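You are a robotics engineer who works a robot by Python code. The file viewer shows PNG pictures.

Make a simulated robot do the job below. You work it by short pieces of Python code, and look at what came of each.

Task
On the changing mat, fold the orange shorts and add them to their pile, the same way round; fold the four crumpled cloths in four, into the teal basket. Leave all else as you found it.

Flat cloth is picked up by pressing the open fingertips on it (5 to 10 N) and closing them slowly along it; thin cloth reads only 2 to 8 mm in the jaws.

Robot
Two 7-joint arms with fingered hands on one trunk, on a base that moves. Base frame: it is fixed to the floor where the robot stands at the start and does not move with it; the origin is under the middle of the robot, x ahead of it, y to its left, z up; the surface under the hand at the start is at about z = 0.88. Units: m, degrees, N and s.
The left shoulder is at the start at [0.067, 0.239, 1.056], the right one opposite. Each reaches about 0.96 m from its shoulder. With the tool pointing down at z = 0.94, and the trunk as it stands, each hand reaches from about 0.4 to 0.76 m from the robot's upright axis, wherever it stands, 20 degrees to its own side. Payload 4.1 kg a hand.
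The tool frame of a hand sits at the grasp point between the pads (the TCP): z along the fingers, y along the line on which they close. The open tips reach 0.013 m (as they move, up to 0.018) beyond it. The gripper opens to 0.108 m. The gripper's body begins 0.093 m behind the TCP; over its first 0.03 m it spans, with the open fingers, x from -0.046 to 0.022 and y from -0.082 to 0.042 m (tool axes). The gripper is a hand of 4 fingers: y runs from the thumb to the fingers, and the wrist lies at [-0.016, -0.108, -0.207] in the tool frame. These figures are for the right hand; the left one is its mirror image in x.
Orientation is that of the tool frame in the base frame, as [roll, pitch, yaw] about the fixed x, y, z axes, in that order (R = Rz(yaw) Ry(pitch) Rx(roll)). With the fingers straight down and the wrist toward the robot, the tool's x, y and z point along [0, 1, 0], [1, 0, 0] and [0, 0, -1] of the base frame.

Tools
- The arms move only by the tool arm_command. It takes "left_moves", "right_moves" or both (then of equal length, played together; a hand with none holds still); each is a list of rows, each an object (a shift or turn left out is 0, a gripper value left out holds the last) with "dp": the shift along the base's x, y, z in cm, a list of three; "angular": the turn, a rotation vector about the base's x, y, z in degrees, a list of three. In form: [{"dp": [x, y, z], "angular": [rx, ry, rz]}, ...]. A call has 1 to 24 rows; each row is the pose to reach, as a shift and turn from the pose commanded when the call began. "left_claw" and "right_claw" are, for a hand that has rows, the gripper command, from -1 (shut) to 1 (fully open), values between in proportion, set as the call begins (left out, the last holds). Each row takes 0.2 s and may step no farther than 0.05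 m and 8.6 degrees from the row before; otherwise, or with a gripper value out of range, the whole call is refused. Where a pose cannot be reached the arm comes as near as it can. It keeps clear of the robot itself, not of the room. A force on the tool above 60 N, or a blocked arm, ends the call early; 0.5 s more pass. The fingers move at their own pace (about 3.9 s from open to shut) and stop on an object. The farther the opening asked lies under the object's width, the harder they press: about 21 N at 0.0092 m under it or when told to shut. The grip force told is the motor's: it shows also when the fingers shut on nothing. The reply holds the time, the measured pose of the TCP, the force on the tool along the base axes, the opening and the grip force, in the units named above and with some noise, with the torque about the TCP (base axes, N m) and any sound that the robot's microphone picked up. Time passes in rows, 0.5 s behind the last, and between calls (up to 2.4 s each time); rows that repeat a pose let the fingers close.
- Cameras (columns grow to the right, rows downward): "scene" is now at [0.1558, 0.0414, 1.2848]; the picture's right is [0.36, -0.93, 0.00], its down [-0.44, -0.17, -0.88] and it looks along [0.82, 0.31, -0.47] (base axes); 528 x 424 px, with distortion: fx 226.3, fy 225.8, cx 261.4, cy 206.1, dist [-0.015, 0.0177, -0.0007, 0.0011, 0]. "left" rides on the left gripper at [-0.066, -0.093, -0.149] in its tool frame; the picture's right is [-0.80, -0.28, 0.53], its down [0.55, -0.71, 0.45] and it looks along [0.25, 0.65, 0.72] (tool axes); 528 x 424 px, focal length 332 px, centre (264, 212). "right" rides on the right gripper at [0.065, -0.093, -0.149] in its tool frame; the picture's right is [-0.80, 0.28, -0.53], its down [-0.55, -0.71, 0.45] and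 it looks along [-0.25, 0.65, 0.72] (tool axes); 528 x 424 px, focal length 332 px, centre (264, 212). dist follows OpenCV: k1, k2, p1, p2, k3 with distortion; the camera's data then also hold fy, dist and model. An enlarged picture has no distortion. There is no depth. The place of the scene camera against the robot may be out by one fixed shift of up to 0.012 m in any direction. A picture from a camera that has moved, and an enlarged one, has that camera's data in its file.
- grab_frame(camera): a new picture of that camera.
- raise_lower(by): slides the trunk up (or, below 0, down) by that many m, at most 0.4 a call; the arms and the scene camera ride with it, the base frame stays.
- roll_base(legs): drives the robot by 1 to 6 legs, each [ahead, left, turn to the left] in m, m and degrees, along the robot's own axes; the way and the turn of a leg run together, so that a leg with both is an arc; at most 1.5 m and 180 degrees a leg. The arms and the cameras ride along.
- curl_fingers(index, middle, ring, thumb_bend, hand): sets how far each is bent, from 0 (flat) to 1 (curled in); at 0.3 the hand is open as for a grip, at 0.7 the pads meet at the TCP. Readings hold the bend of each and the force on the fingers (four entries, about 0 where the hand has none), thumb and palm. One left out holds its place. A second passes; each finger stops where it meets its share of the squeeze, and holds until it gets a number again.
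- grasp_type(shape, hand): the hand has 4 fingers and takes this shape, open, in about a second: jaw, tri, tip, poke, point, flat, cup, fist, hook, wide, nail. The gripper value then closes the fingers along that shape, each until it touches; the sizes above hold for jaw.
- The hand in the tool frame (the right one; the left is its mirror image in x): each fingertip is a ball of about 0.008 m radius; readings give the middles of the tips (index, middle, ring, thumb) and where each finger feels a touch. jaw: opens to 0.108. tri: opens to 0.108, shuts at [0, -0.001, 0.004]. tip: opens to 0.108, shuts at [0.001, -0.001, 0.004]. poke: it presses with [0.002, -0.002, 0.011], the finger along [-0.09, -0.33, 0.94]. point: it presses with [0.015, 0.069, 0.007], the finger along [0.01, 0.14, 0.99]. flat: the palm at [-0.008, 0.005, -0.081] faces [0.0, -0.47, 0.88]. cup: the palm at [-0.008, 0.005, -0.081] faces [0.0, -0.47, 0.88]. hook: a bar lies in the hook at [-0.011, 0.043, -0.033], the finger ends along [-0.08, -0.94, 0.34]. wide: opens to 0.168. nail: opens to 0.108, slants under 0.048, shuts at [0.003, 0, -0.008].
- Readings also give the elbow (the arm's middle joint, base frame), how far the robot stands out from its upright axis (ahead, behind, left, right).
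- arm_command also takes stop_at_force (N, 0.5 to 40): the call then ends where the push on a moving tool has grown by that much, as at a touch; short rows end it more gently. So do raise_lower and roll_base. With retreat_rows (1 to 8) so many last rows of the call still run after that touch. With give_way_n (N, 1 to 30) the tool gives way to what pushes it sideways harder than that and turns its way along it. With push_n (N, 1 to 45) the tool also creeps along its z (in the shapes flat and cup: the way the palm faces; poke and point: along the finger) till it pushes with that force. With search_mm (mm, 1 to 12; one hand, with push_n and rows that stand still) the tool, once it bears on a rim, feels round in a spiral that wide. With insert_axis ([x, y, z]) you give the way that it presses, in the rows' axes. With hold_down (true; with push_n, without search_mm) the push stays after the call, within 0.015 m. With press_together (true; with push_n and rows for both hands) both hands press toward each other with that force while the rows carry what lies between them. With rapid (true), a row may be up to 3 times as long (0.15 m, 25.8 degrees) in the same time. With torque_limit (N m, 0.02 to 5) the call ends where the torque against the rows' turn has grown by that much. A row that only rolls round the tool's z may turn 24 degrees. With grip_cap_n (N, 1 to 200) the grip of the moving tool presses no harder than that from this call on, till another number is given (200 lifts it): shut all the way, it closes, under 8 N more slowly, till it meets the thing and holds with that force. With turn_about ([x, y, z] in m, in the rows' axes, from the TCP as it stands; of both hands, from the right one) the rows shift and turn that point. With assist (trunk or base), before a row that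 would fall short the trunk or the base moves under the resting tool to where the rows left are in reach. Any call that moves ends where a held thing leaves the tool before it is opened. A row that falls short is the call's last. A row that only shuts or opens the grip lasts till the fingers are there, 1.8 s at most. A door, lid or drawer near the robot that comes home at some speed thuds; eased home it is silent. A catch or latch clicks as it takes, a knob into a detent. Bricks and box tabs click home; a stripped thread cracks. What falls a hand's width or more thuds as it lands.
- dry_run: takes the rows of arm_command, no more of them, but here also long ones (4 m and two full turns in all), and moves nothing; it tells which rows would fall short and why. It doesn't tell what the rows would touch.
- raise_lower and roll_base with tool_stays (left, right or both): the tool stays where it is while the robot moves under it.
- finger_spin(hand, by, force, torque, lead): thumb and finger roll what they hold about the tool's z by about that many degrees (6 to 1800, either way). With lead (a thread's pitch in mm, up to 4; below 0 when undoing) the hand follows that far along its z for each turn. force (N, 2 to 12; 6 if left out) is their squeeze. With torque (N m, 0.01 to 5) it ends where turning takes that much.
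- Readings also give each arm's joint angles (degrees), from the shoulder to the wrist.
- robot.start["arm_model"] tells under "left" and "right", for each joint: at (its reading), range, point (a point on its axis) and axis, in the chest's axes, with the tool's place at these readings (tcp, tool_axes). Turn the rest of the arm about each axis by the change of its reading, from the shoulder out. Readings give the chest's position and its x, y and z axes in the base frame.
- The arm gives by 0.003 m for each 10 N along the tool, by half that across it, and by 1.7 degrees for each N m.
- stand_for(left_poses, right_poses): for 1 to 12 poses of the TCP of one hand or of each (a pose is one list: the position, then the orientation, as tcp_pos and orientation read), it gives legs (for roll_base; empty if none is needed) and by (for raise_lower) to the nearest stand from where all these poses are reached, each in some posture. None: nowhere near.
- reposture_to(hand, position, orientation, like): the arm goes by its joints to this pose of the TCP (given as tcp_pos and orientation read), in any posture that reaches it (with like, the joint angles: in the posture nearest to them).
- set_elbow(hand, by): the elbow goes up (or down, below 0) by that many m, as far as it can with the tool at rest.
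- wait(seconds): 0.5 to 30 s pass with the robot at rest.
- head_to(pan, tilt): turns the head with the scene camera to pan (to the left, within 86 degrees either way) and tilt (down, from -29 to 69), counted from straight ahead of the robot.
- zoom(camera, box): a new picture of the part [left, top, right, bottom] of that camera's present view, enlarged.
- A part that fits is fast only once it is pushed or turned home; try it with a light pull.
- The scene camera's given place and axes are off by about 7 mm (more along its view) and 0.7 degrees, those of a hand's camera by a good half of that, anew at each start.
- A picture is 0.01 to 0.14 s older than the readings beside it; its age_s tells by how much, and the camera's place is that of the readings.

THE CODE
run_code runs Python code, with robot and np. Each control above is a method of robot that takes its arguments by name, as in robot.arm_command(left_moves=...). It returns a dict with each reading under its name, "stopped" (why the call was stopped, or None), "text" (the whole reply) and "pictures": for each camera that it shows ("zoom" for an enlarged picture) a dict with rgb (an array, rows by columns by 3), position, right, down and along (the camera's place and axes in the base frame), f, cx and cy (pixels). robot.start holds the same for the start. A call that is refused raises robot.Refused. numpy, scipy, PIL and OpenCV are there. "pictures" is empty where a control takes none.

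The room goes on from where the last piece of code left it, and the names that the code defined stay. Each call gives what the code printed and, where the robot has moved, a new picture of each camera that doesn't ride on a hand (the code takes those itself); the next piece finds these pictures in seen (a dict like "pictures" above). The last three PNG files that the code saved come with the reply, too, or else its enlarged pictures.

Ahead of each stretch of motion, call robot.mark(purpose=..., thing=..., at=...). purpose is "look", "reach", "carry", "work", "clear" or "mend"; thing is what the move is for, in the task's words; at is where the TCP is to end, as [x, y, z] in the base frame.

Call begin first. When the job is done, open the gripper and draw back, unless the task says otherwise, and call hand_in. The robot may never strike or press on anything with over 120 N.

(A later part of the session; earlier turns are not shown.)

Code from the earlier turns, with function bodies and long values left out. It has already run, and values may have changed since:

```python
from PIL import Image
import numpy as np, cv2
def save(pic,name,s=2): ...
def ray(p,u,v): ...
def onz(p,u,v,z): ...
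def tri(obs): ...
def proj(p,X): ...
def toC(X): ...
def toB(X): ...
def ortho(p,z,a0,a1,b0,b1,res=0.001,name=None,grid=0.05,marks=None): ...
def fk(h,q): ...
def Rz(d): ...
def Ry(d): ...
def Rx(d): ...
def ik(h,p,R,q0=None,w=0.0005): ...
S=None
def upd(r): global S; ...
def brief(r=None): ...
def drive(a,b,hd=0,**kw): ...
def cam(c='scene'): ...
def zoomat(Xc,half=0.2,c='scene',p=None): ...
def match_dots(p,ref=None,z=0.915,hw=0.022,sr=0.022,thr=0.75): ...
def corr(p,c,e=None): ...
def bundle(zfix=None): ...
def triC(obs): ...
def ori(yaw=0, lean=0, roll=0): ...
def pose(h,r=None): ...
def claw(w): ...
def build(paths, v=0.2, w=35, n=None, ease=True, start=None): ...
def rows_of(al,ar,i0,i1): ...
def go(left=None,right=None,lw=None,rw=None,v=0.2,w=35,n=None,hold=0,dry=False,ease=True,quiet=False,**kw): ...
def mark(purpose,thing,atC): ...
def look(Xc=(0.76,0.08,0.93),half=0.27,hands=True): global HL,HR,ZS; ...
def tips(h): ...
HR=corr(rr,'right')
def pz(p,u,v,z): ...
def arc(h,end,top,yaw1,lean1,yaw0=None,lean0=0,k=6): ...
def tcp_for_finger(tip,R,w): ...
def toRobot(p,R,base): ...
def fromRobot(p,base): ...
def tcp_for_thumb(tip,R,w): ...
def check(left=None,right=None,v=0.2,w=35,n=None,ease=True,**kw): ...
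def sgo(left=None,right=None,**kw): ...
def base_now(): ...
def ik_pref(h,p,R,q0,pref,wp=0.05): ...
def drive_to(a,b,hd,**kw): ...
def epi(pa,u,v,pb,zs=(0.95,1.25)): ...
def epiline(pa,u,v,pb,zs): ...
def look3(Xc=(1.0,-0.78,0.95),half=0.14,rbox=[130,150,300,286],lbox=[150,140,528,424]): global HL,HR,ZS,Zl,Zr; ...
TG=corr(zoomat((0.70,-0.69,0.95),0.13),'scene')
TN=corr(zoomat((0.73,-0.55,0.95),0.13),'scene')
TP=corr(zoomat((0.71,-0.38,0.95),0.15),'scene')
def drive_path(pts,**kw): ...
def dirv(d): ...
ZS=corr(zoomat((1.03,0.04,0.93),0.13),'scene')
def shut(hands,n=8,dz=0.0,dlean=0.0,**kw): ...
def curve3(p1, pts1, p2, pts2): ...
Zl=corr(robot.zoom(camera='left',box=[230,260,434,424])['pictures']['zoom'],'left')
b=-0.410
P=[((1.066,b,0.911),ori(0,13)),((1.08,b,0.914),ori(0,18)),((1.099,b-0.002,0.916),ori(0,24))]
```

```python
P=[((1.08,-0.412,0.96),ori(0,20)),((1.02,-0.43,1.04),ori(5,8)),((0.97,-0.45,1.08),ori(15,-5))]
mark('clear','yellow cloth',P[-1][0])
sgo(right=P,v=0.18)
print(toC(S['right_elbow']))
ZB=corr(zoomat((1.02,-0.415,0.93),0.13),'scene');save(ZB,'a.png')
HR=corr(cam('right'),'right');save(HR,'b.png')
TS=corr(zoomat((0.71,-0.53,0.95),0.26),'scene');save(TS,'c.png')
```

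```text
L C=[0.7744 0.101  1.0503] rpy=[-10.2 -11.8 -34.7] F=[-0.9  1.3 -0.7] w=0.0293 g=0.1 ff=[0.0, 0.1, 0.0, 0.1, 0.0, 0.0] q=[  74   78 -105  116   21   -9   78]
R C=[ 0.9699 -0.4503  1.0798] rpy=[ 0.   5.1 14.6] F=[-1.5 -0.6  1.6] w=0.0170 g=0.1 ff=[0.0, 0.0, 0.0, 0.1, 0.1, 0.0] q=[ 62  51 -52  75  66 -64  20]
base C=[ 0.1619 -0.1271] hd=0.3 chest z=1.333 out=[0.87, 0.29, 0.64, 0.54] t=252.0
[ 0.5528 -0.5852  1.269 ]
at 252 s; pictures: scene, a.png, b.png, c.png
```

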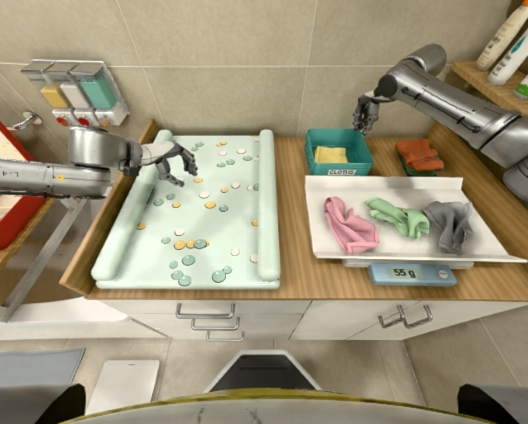

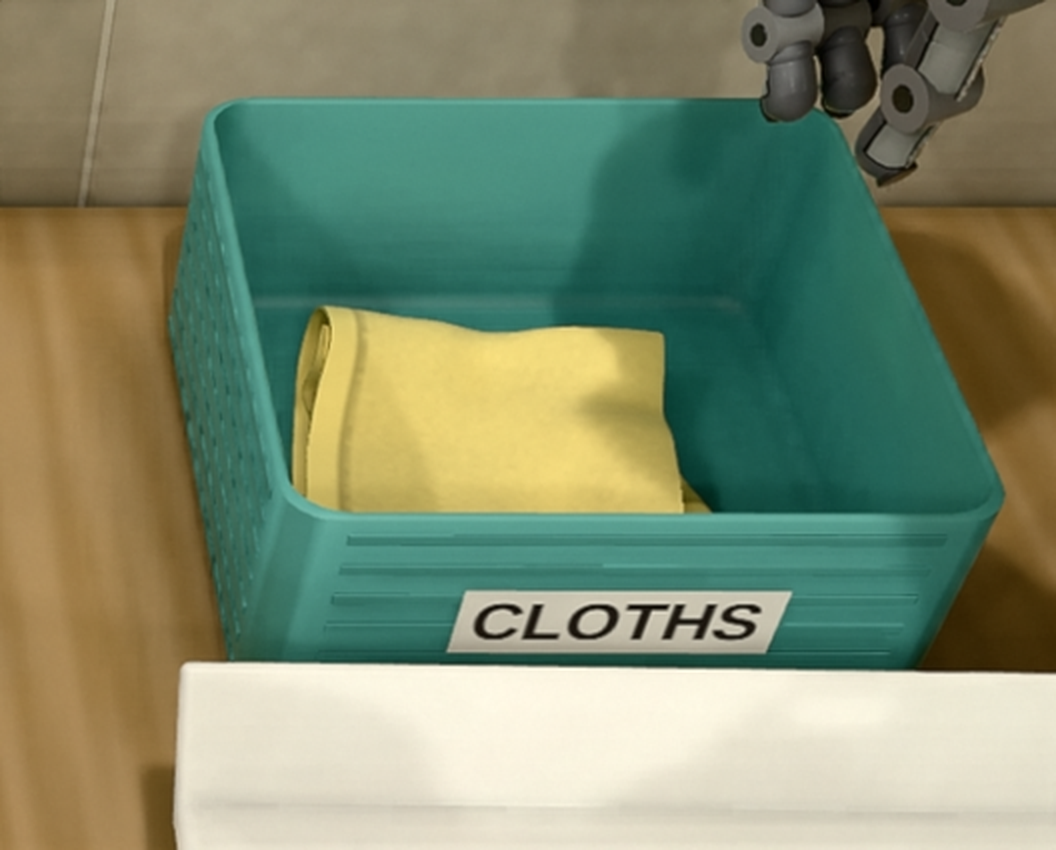

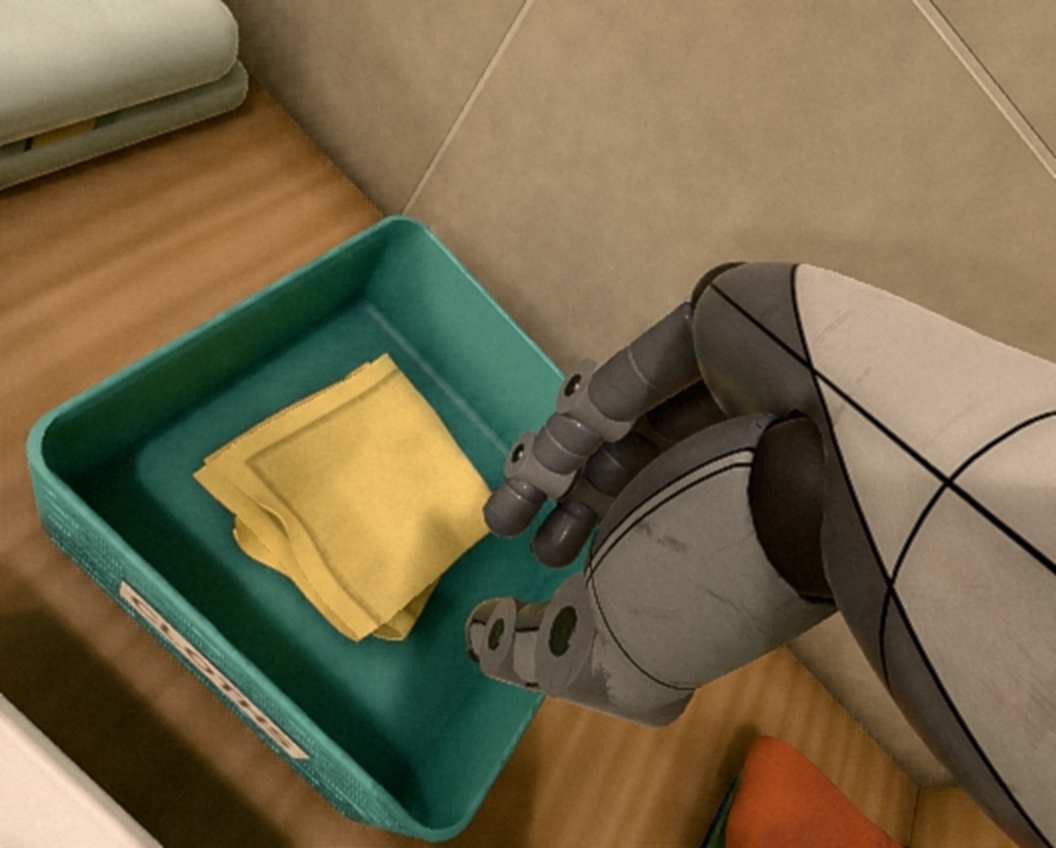

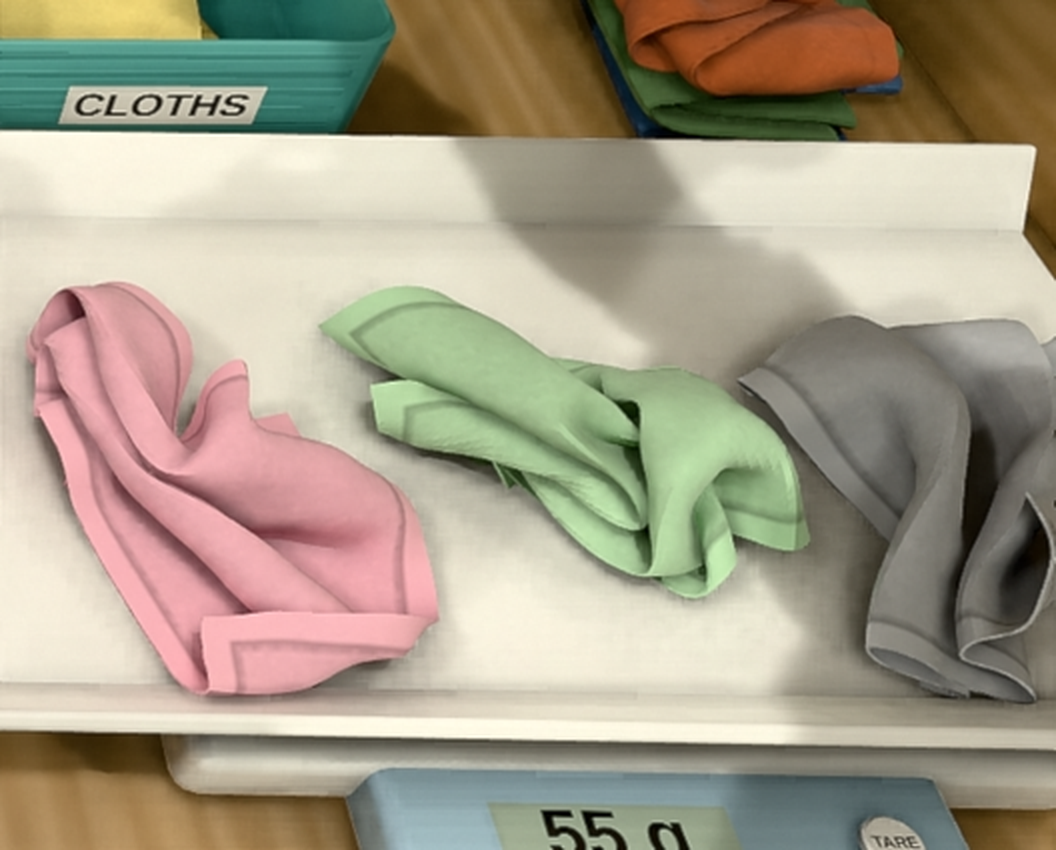

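```python
def side(pics,name,s=2):
    ims=[Image.fromarray(p['rgb']).resize((p['rgb'].shape[1]*s,p['rgb'].shape[0]*s),Image.LANCZOS) for p in pics]
    W=sum(i.width for i in ims);I=Image.new('RGB',(W,ims[0].height));x=0
    for i in ims: I.paste(i,(x,0));x+=i.width
    I.save(name)
P2=corr(zoomat((0.70,-0.385,0.95),0.11),'scene')
N2=corr(zoomat((0.735,-0.545,0.95),0.11),'scene')
G2=corr(zoomat((0.69,-0.70,0.95),0.11),'scene')
side([P2,TP],'a.png');side([N2,TN],'b.png');side([G2,TG],'c.png')
print(toC(P2['position']),toC(TP['position']))
```

```text
[ 0.3028 -0.1209  1.5159] [ 0.3085 -0.4462  1.4671]
at 252 s; pictures: none, as the robot has not moved
```

```python
import os;print(os.getcwd())
save(P2,'a.png');save(N2,'b.png');save(G2,'c.png')
```

```text
/workdir/runs/start0
at 252 s; pictures: a.png, b.png, c.png
```

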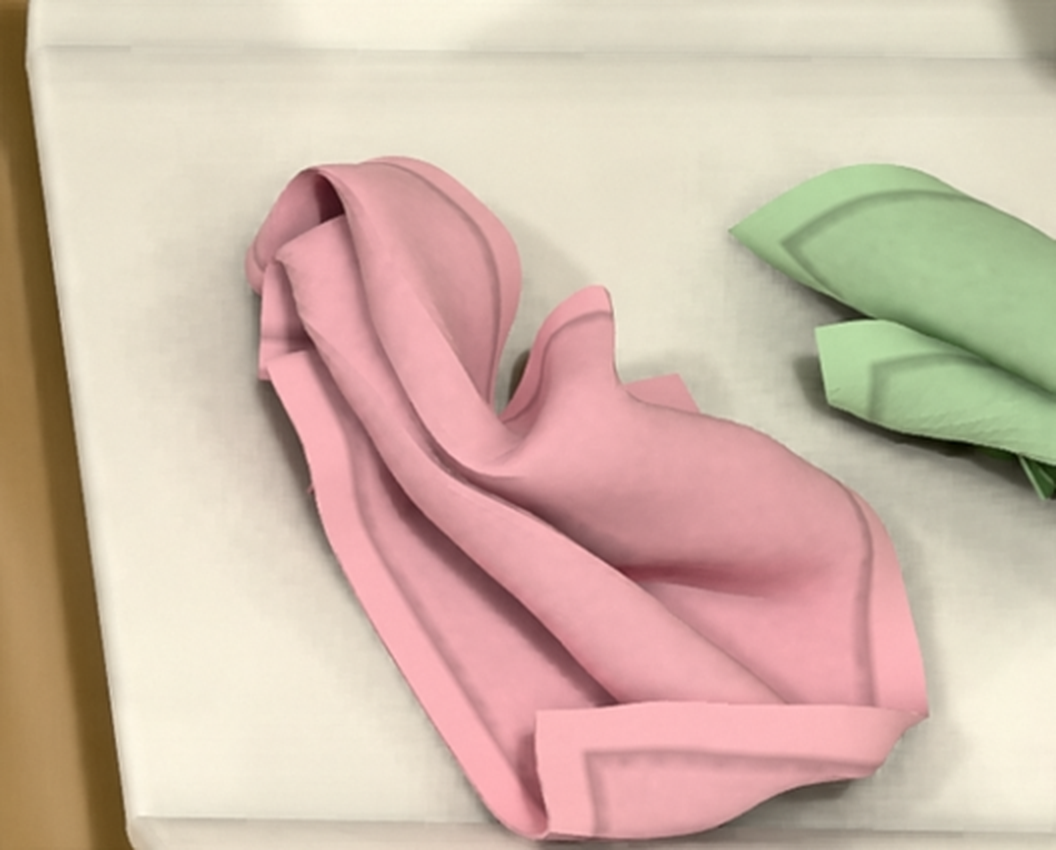

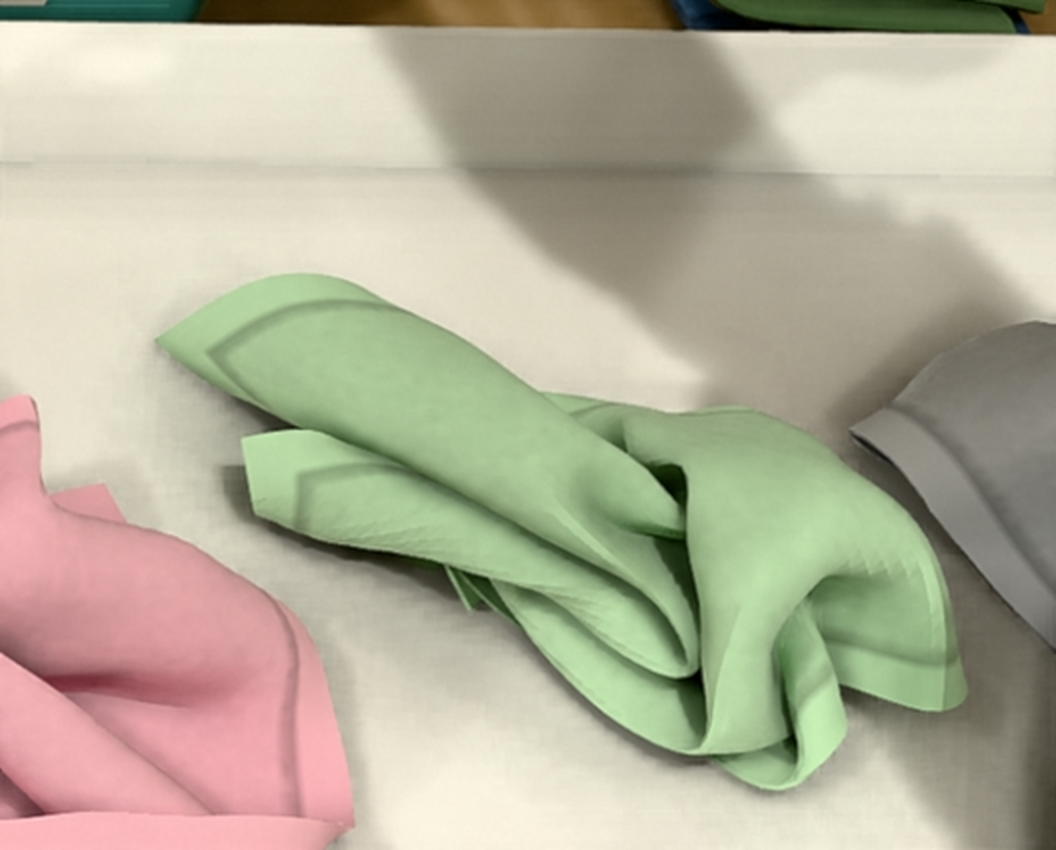

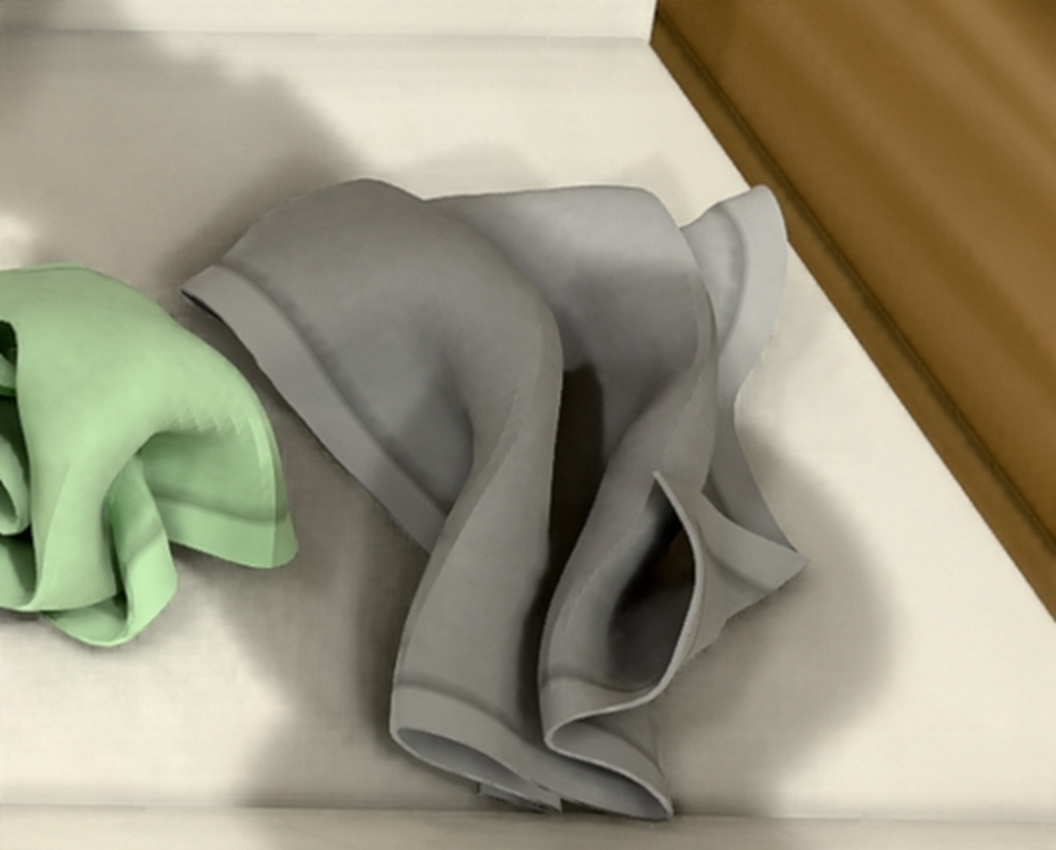

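```python
save(TP,'d.png');save(TN,'e.png');save(TG,'f.png')
```

```text
at 252 s; pictures: d.png, e.png, f.png
```

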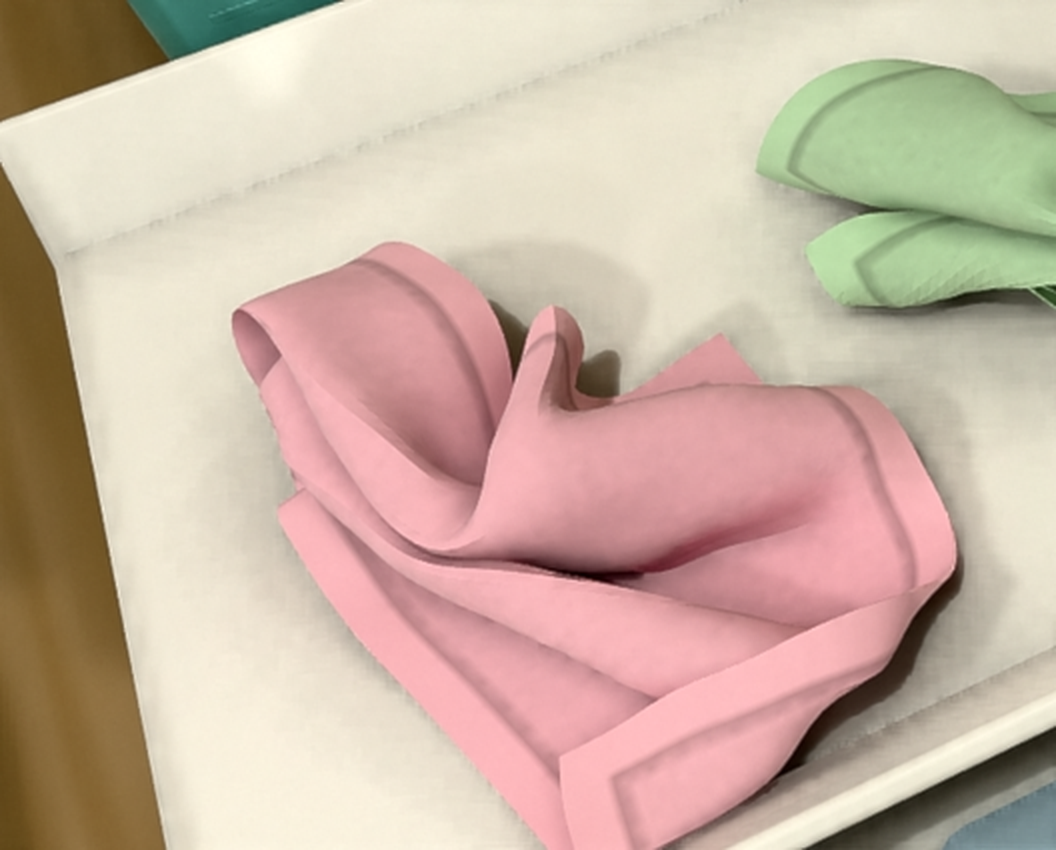

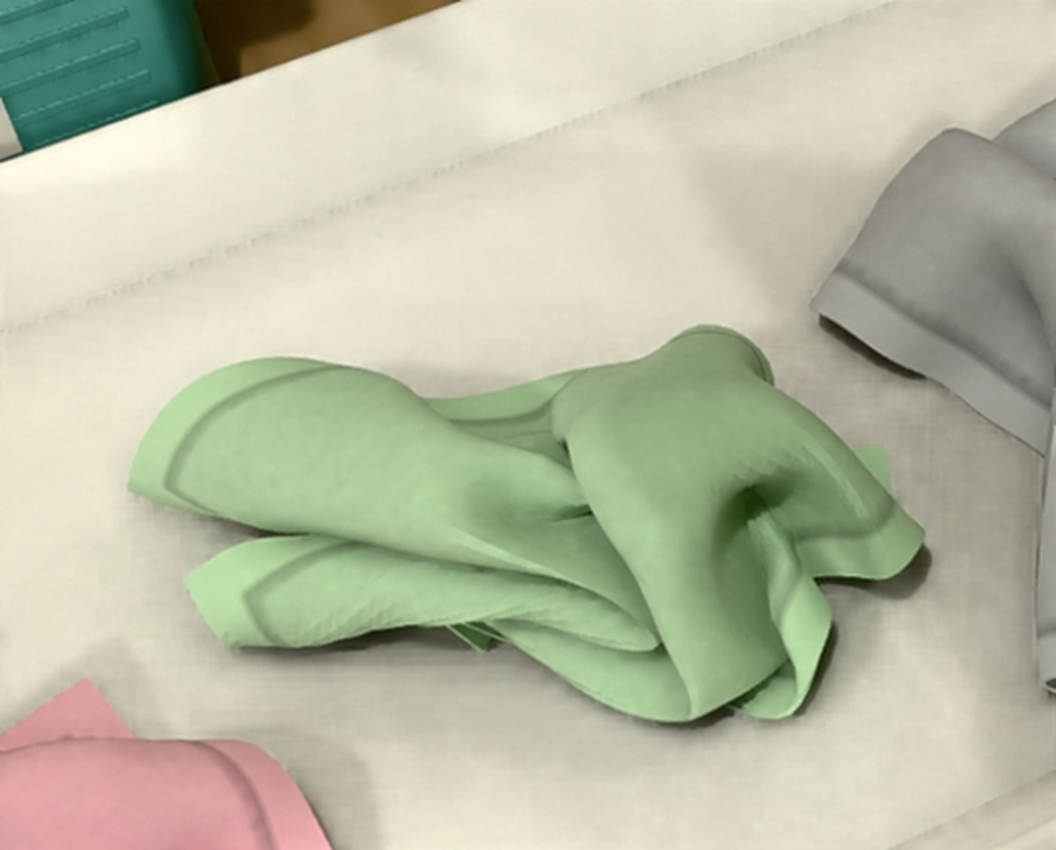

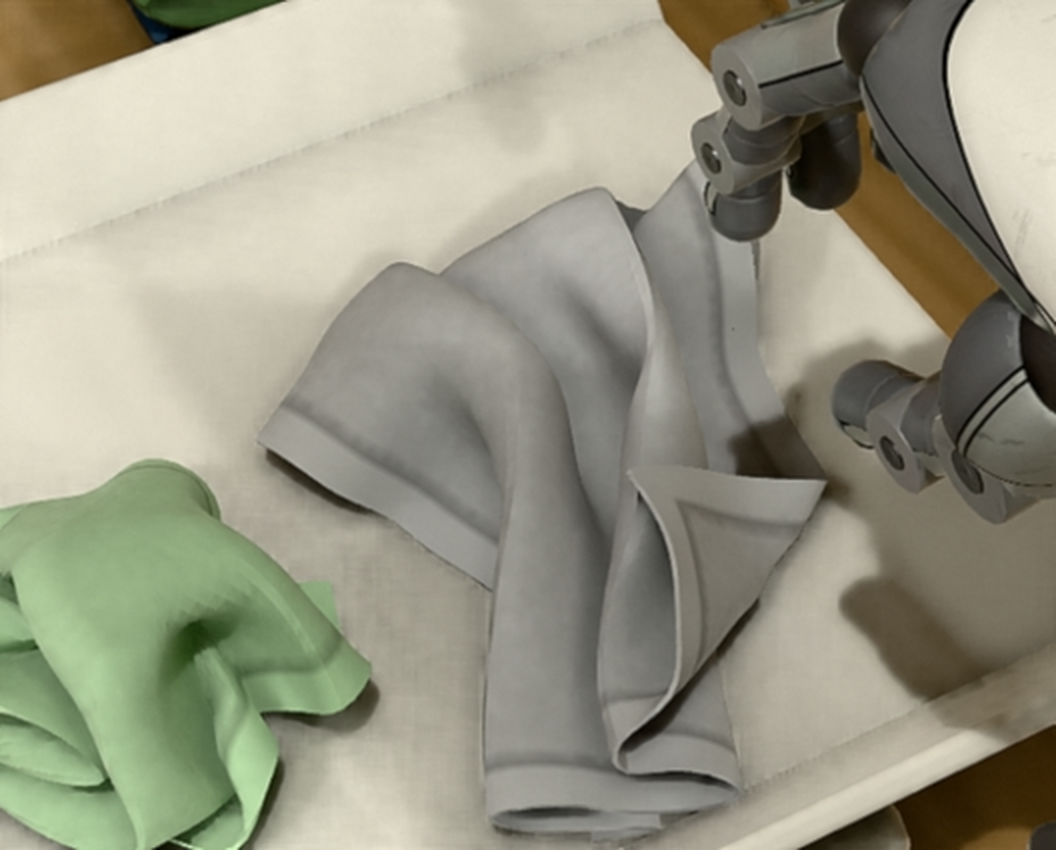

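```python
print('pink corner',triC([(P2,537,712),(TP,562,746)]),'inner',triC([(P2,588,755),(TP,612,777)]))
print('pink flat corner',triC([(P2,680,374),(TP,721,334)]))
print('pink edge end',triC([(P2,925,714),(TP,935,585)]))
E=curve3(P2,[(538,760),(543,800),(548,832)],TP,[(562,746),(560,780),(565,820),(570,848)])
print('ridge under',triC([(P2,618,703),(TP,658,699)]))
print('pink left edge',triC([(P2,268,363),(TP,280,510)]))
print('green 1',triC([(N2,155,341),(TN,128,487)]),'inner',triC([(N2,208,355),(TN,168,482)]))
print('green 2',triC([(N2,242,437),(TN,186,580)]),'inner',triC([(N2,298,476),(TN,245,595)]),'side',triC([(N2,254,514),(TN,228,646)]))
print('grey',triC([(G2,655,471),(TG,628,468)]),'inner',triC([(G2,697,520),(TG,677,500)]),'edge end',triC([(G2,808,562),(TG,826,482)]),'other',triC([(G2,550,742),(TG,620,765)]))
```

```text
pink corner (array([ 0.6141, -0.3587,  0.9545]), array([0.0007, 0.0007])) inner (array([ 0.601 , -0.3669,  0.9561]), array([0.0003, 0.0003]))
pink flat corner (array([ 0.7221, -0.4258,  0.9381]), array([0.0006, 0.0006]))
pink edge end (array([ 0.6129, -0.4493,  0.953 ]), array([0.0009, 0.0009]))
(538, 760) [563. 803.] (array([ 0.6001, -0.3553,  0.9559]), array([0., 0.]))
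(543, 800) [569. 844.] (array([ 0.5899, -0.354 ,  0.9561]), array([0., 0.]))
(548, 832) [570. 847.] (array([ 0.5852, -0.354 ,  0.9564]), array([0.0031, 0.0031]))
ridge under (array([ 0.6191, -0.3808,  0.9482]), array([0.0001, 0.0001]))
pink left edge (array([ 0.7152, -0.3135,  0.9518]), array([0.0006, 0.0006]))
green 1 (array([ 0.7711, -0.4519,  0.9382]), array([0.0001, 0.0001])) inner (array([ 0.7607, -0.4607,  0.9457]), array([0.0005, 0.0005]))
green 2 (array([ 0.7235, -0.4549,  0.9562]), array([0.0008, 0.0008])) inner (array([ 0.7112, -0.4652,  0.9571]), array([0.0002, 0.0002])) side (array([ 0.7076, -0.4573,  0.946 ]), array([0.0001, 0.0001]))
grey (array([ 0.6579, -0.6844,  0.9759]), array([0.0001, 0.0001])) inner (array([ 0.647 , -0.6915,  0.9714]), array([0.0003, 0.0003])) edge end (array([ 0.6525, -0.7413,  0.9434]), array([0.0004, 0.0004])) other (array([ 0.6013, -0.6487,  0.9483]), array([0.0001, 0.0001]))
at 252 s; pictures: none, as the robot has not moved
```

```python
Rp=ori(-90,35,0)
pre=np.array([0.604,-0.322,0.972])
pl,Rl=pose('left')
L=[((0.68,-0.12,1.06),ori(-62,24,-5)),((0.612,-0.28,1.0),ori(-86,33,0)),(pre,Rp)]
mark('reach','pink cloth',pre)
print(check(L+[((0.603,-0.372,0.963),Rp)]))
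sgo(L,lw=0.03)
print(toC(S['left_elbow']),tips('left'))
look3((0.62,-0.36,0.95),0.08,lbox=[200,130,420,307])
```

```text
True
L C=[ 0.6039 -0.3236  0.9726] rpy=[  0.  -35.  -90.1] F=[-2.1  2.5  0.2] w=0.0293 g=0.0 ff=[0.0, 0.0, 0.0, 0.0, 0.1, 0.0] q=[ 55  28 -91 101  -5  -1  60]
R C=[ 0.9699 -0.4514  1.0796] rpy=[ 0.   5.1 14.6] F=[-1.6 -0.6  2.1] w=0.0170 g=0.1 ff=[0.0, 0.1, 0.0, 0.1, 0.0, 0.0] q=[ 62  51 -52  75  66 -64  20]
base C=[ 0.1619 -0.1271] hd=0.3 chest z=1.334 out=[0.87, 0.29, 0.4, 0.54] t=255.2
[0.5622 0.212  1.145 ] [[ 0.5944 -0.3457  0.9825]
 [ 0.612  -0.3455  0.9827]
 [ 0.6315 -0.3431  0.985 ]
 [ 0.6051 -0.3055  0.957 ]]
at 255 s; pictures: scene, a.png, b.png, c.png
```

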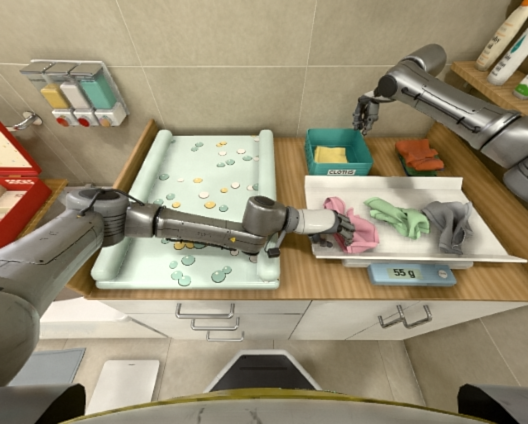

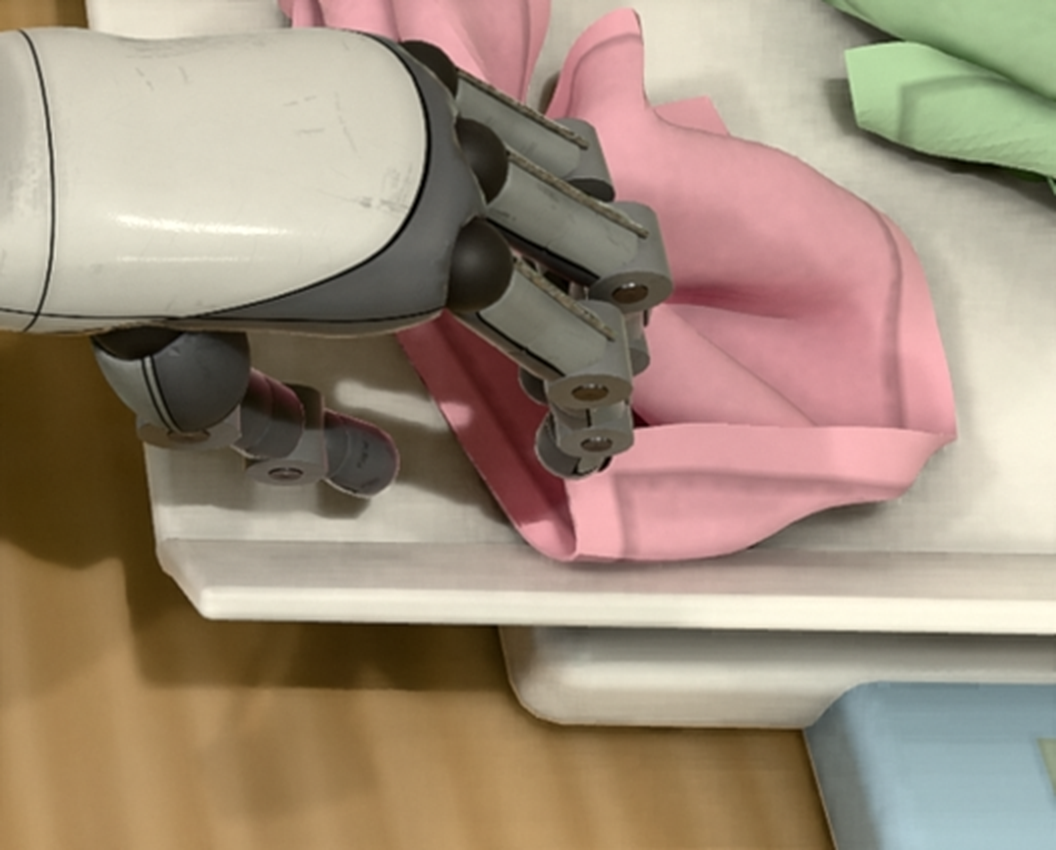

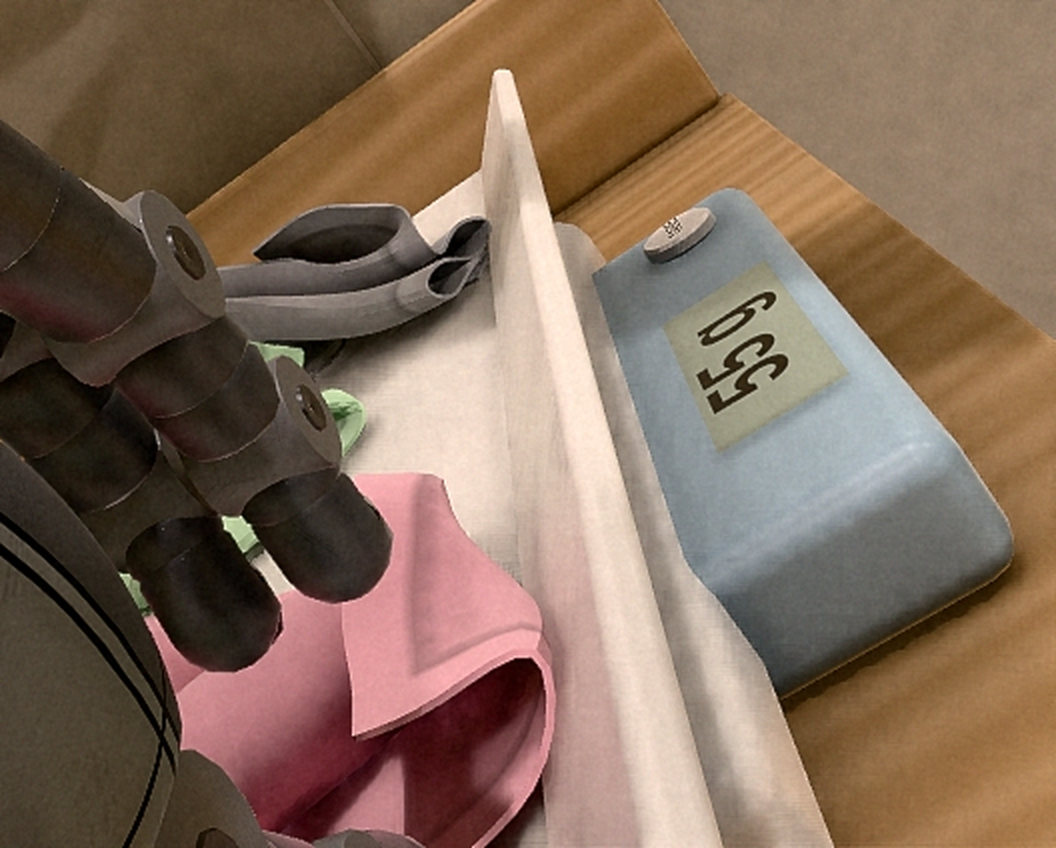

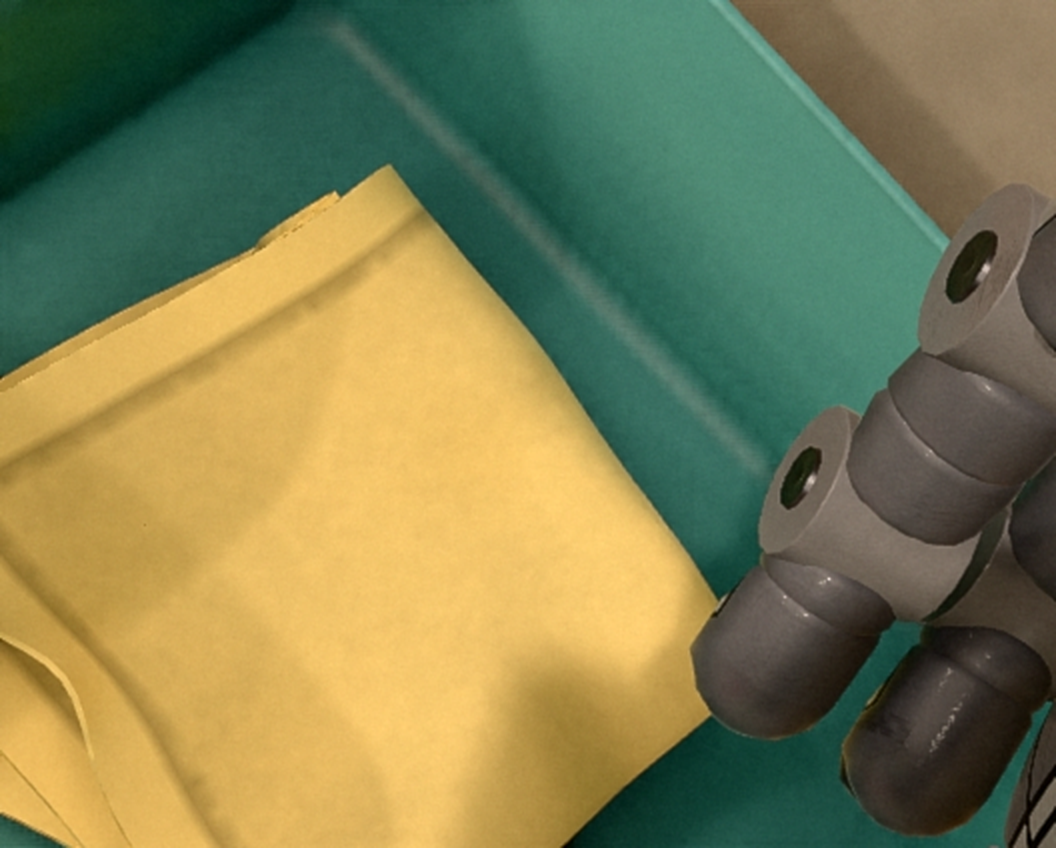

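```python
print(triC([(P2,537,712),(TP,562,746),(Zl,354,738)]),triC([(P2,588,755),(Zl,412,676)]))
g=np.array([0.6025,-0.372,0.963])
mark('reach','pink cloth',g)
sgo([((0.604,-0.345,0.9645),Rp),(g,Rp)],v=0.06,stop_at_force=7)
print(tips('left'))
look3((0.62,-0.36,0.95),0.08,lbox=[200,160,420,337])
```

```text
(array([ 0.6156, -0.3589,  0.9517]), array([0.0011, 0.0011, 0.0005])) (array([ 0.6059, -0.3701,  0.9492]), array([0.0009, 0.0009]))
L C=[ 0.6028 -0.3718  0.9625] rpy=[  0.  -34.9 -90.1] F=[-1.1  1.8  0.6] w=0.0293 g=0.0 ff=[0.0, 0.0, 0.0, 0.0, 0.0, 0.0] q=[ 56  20 -91  95  -4  -2  59]
R C=[ 0.97   -0.4517  1.0794] rpy=[ 0.1  5.1 14.6] F=[-1.6 -0.6  2.1] w=0.0170 g=0.1 ff=[0.0, 0.0, 0.1, 0.1, 0.1, 0.0] q=[ 62  51 -52  75  66 -64  20]
base C=[ 0.1619 -0.1271] hd=0.3 chest z=1.334 out=[0.87, 0.29, 0.36, 0.54] t=257.8
[[ 0.5933 -0.3939  0.9723]
 [ 0.6109 -0.3938  0.9726]
 [ 0.6304 -0.3913  0.9749]
 [ 0.604  -0.3537  0.947 ]]
at 258 s; pictures: scene, a.png, b.png, c.png
```

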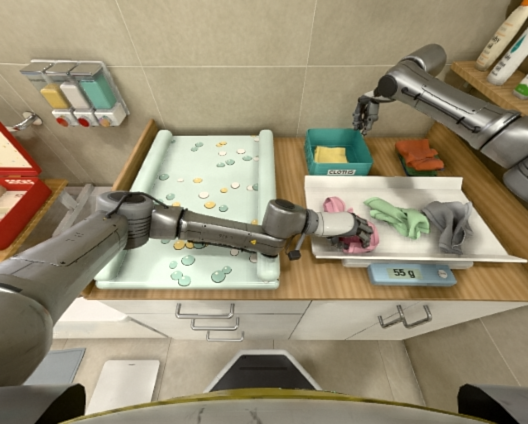

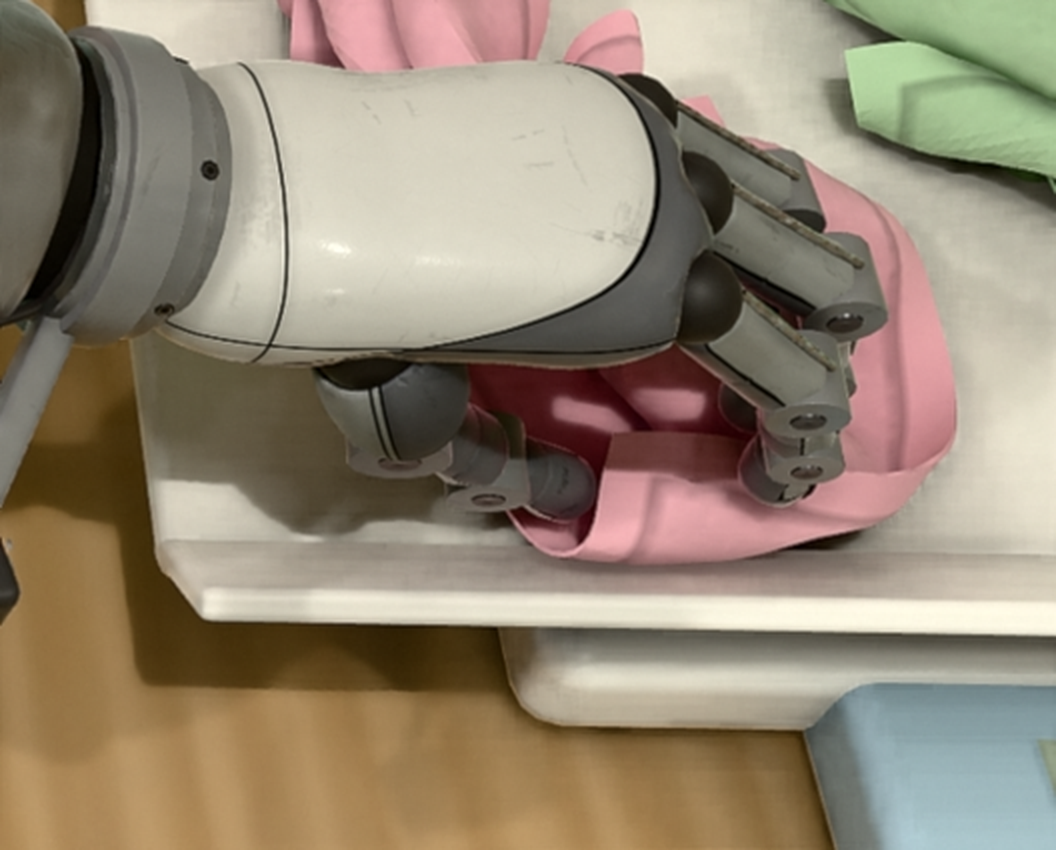

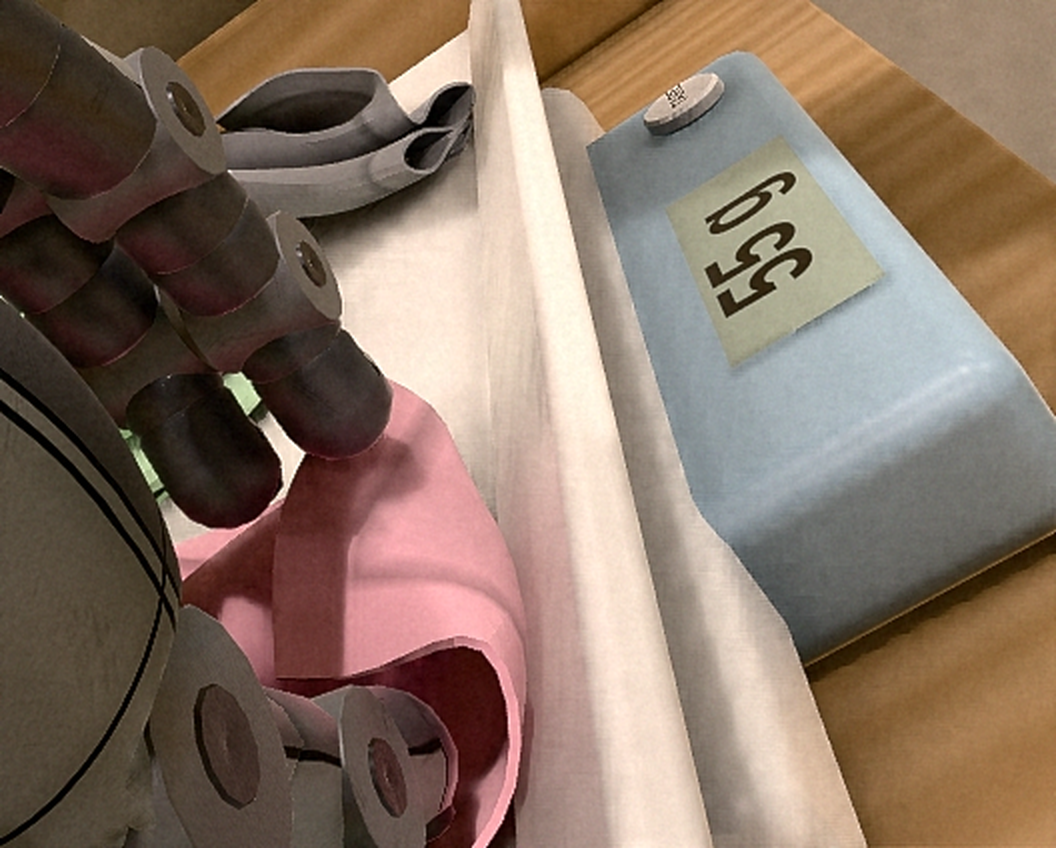

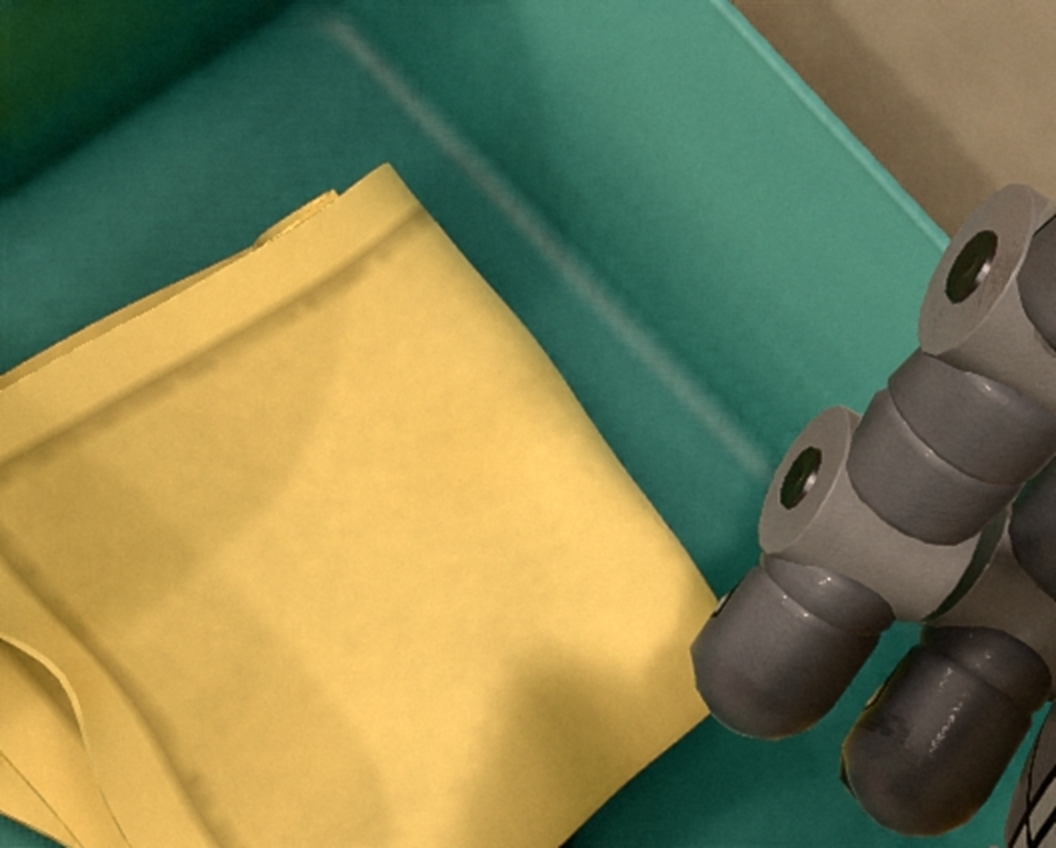

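```python
print(triC([(ZS,612,433),(Zl,275,677)]),triC([(ZS,645,476),(Zl,345,610)]))
E=curve3(ZS,[(603,470),(598,505),(592,535)],Zl,[(275,677),(340,678),(390,662),(455,638),(490,648),(510,680)])
```

```text
(array([ 0.6141, -0.3694,  0.9547]), array([0.0005, 0.0005])) (array([ 0.6032, -0.3743,  0.9549]), array([0.0009, 0.0009]))
(603, 470) [349. 675.] (array([ 0.6056, -0.3664,  0.9515]), array([0., 0.]))
(598, 505) [412. 654.] (array([ 0.5966, -0.3632,  0.9514]), array([0., 0.]))
(592, 535) [468. 642.] (array([ 0.5895, -0.3603,  0.9506]), array([0., 0.]))
at 258 s; pictures: none, as the robot has not moved
```

```python
g=np.array([0.6065,-0.388,0.9612])
sgo([((0.608,-0.377,0.9612),Rp),(g,Rp)],n=3,ease=False)
print(tips('left'))
look3((0.62,-0.36,0.95),0.08,lbox=[200,160,420,337])
```

```text
L C=[ 0.6061 -0.388   0.961 ] rpy=[  0.1 -34.9 -90.1] F=[-0.6  0.9 -0.4] w=0.0293 g=0.1 ff=[0.1, 0.1, 0.0, 0.0, 0.1, 0.0] q=[ 56  18 -91  92  -3  -2  59]
R C=[ 0.9699 -0.4517  1.0795] rpy=[ 0.1  5.1 14.6] F=[-1.7 -0.6  2.2] w=0.0170 g=0.0 ff=[0.1, 0.1, 0.0, 0.1, 0.0, 0.0] q=[ 62  51 -52  75  66 -64  20]
base C=[ 0.1619 -0.1271] hd=0.3 chest z=1.334 out=[0.87, 0.29, 0.34, 0.54] t=258.9
[[ 0.5966 -0.4101  0.9708]
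 [ 0.6142 -0.41    0.9711]
 [ 0.6337 -0.4075  0.9734]
 [ 0.6073 -0.3699  0.9455]]
at 259 s; pictures: scene, a.png, b.png, c.png
```

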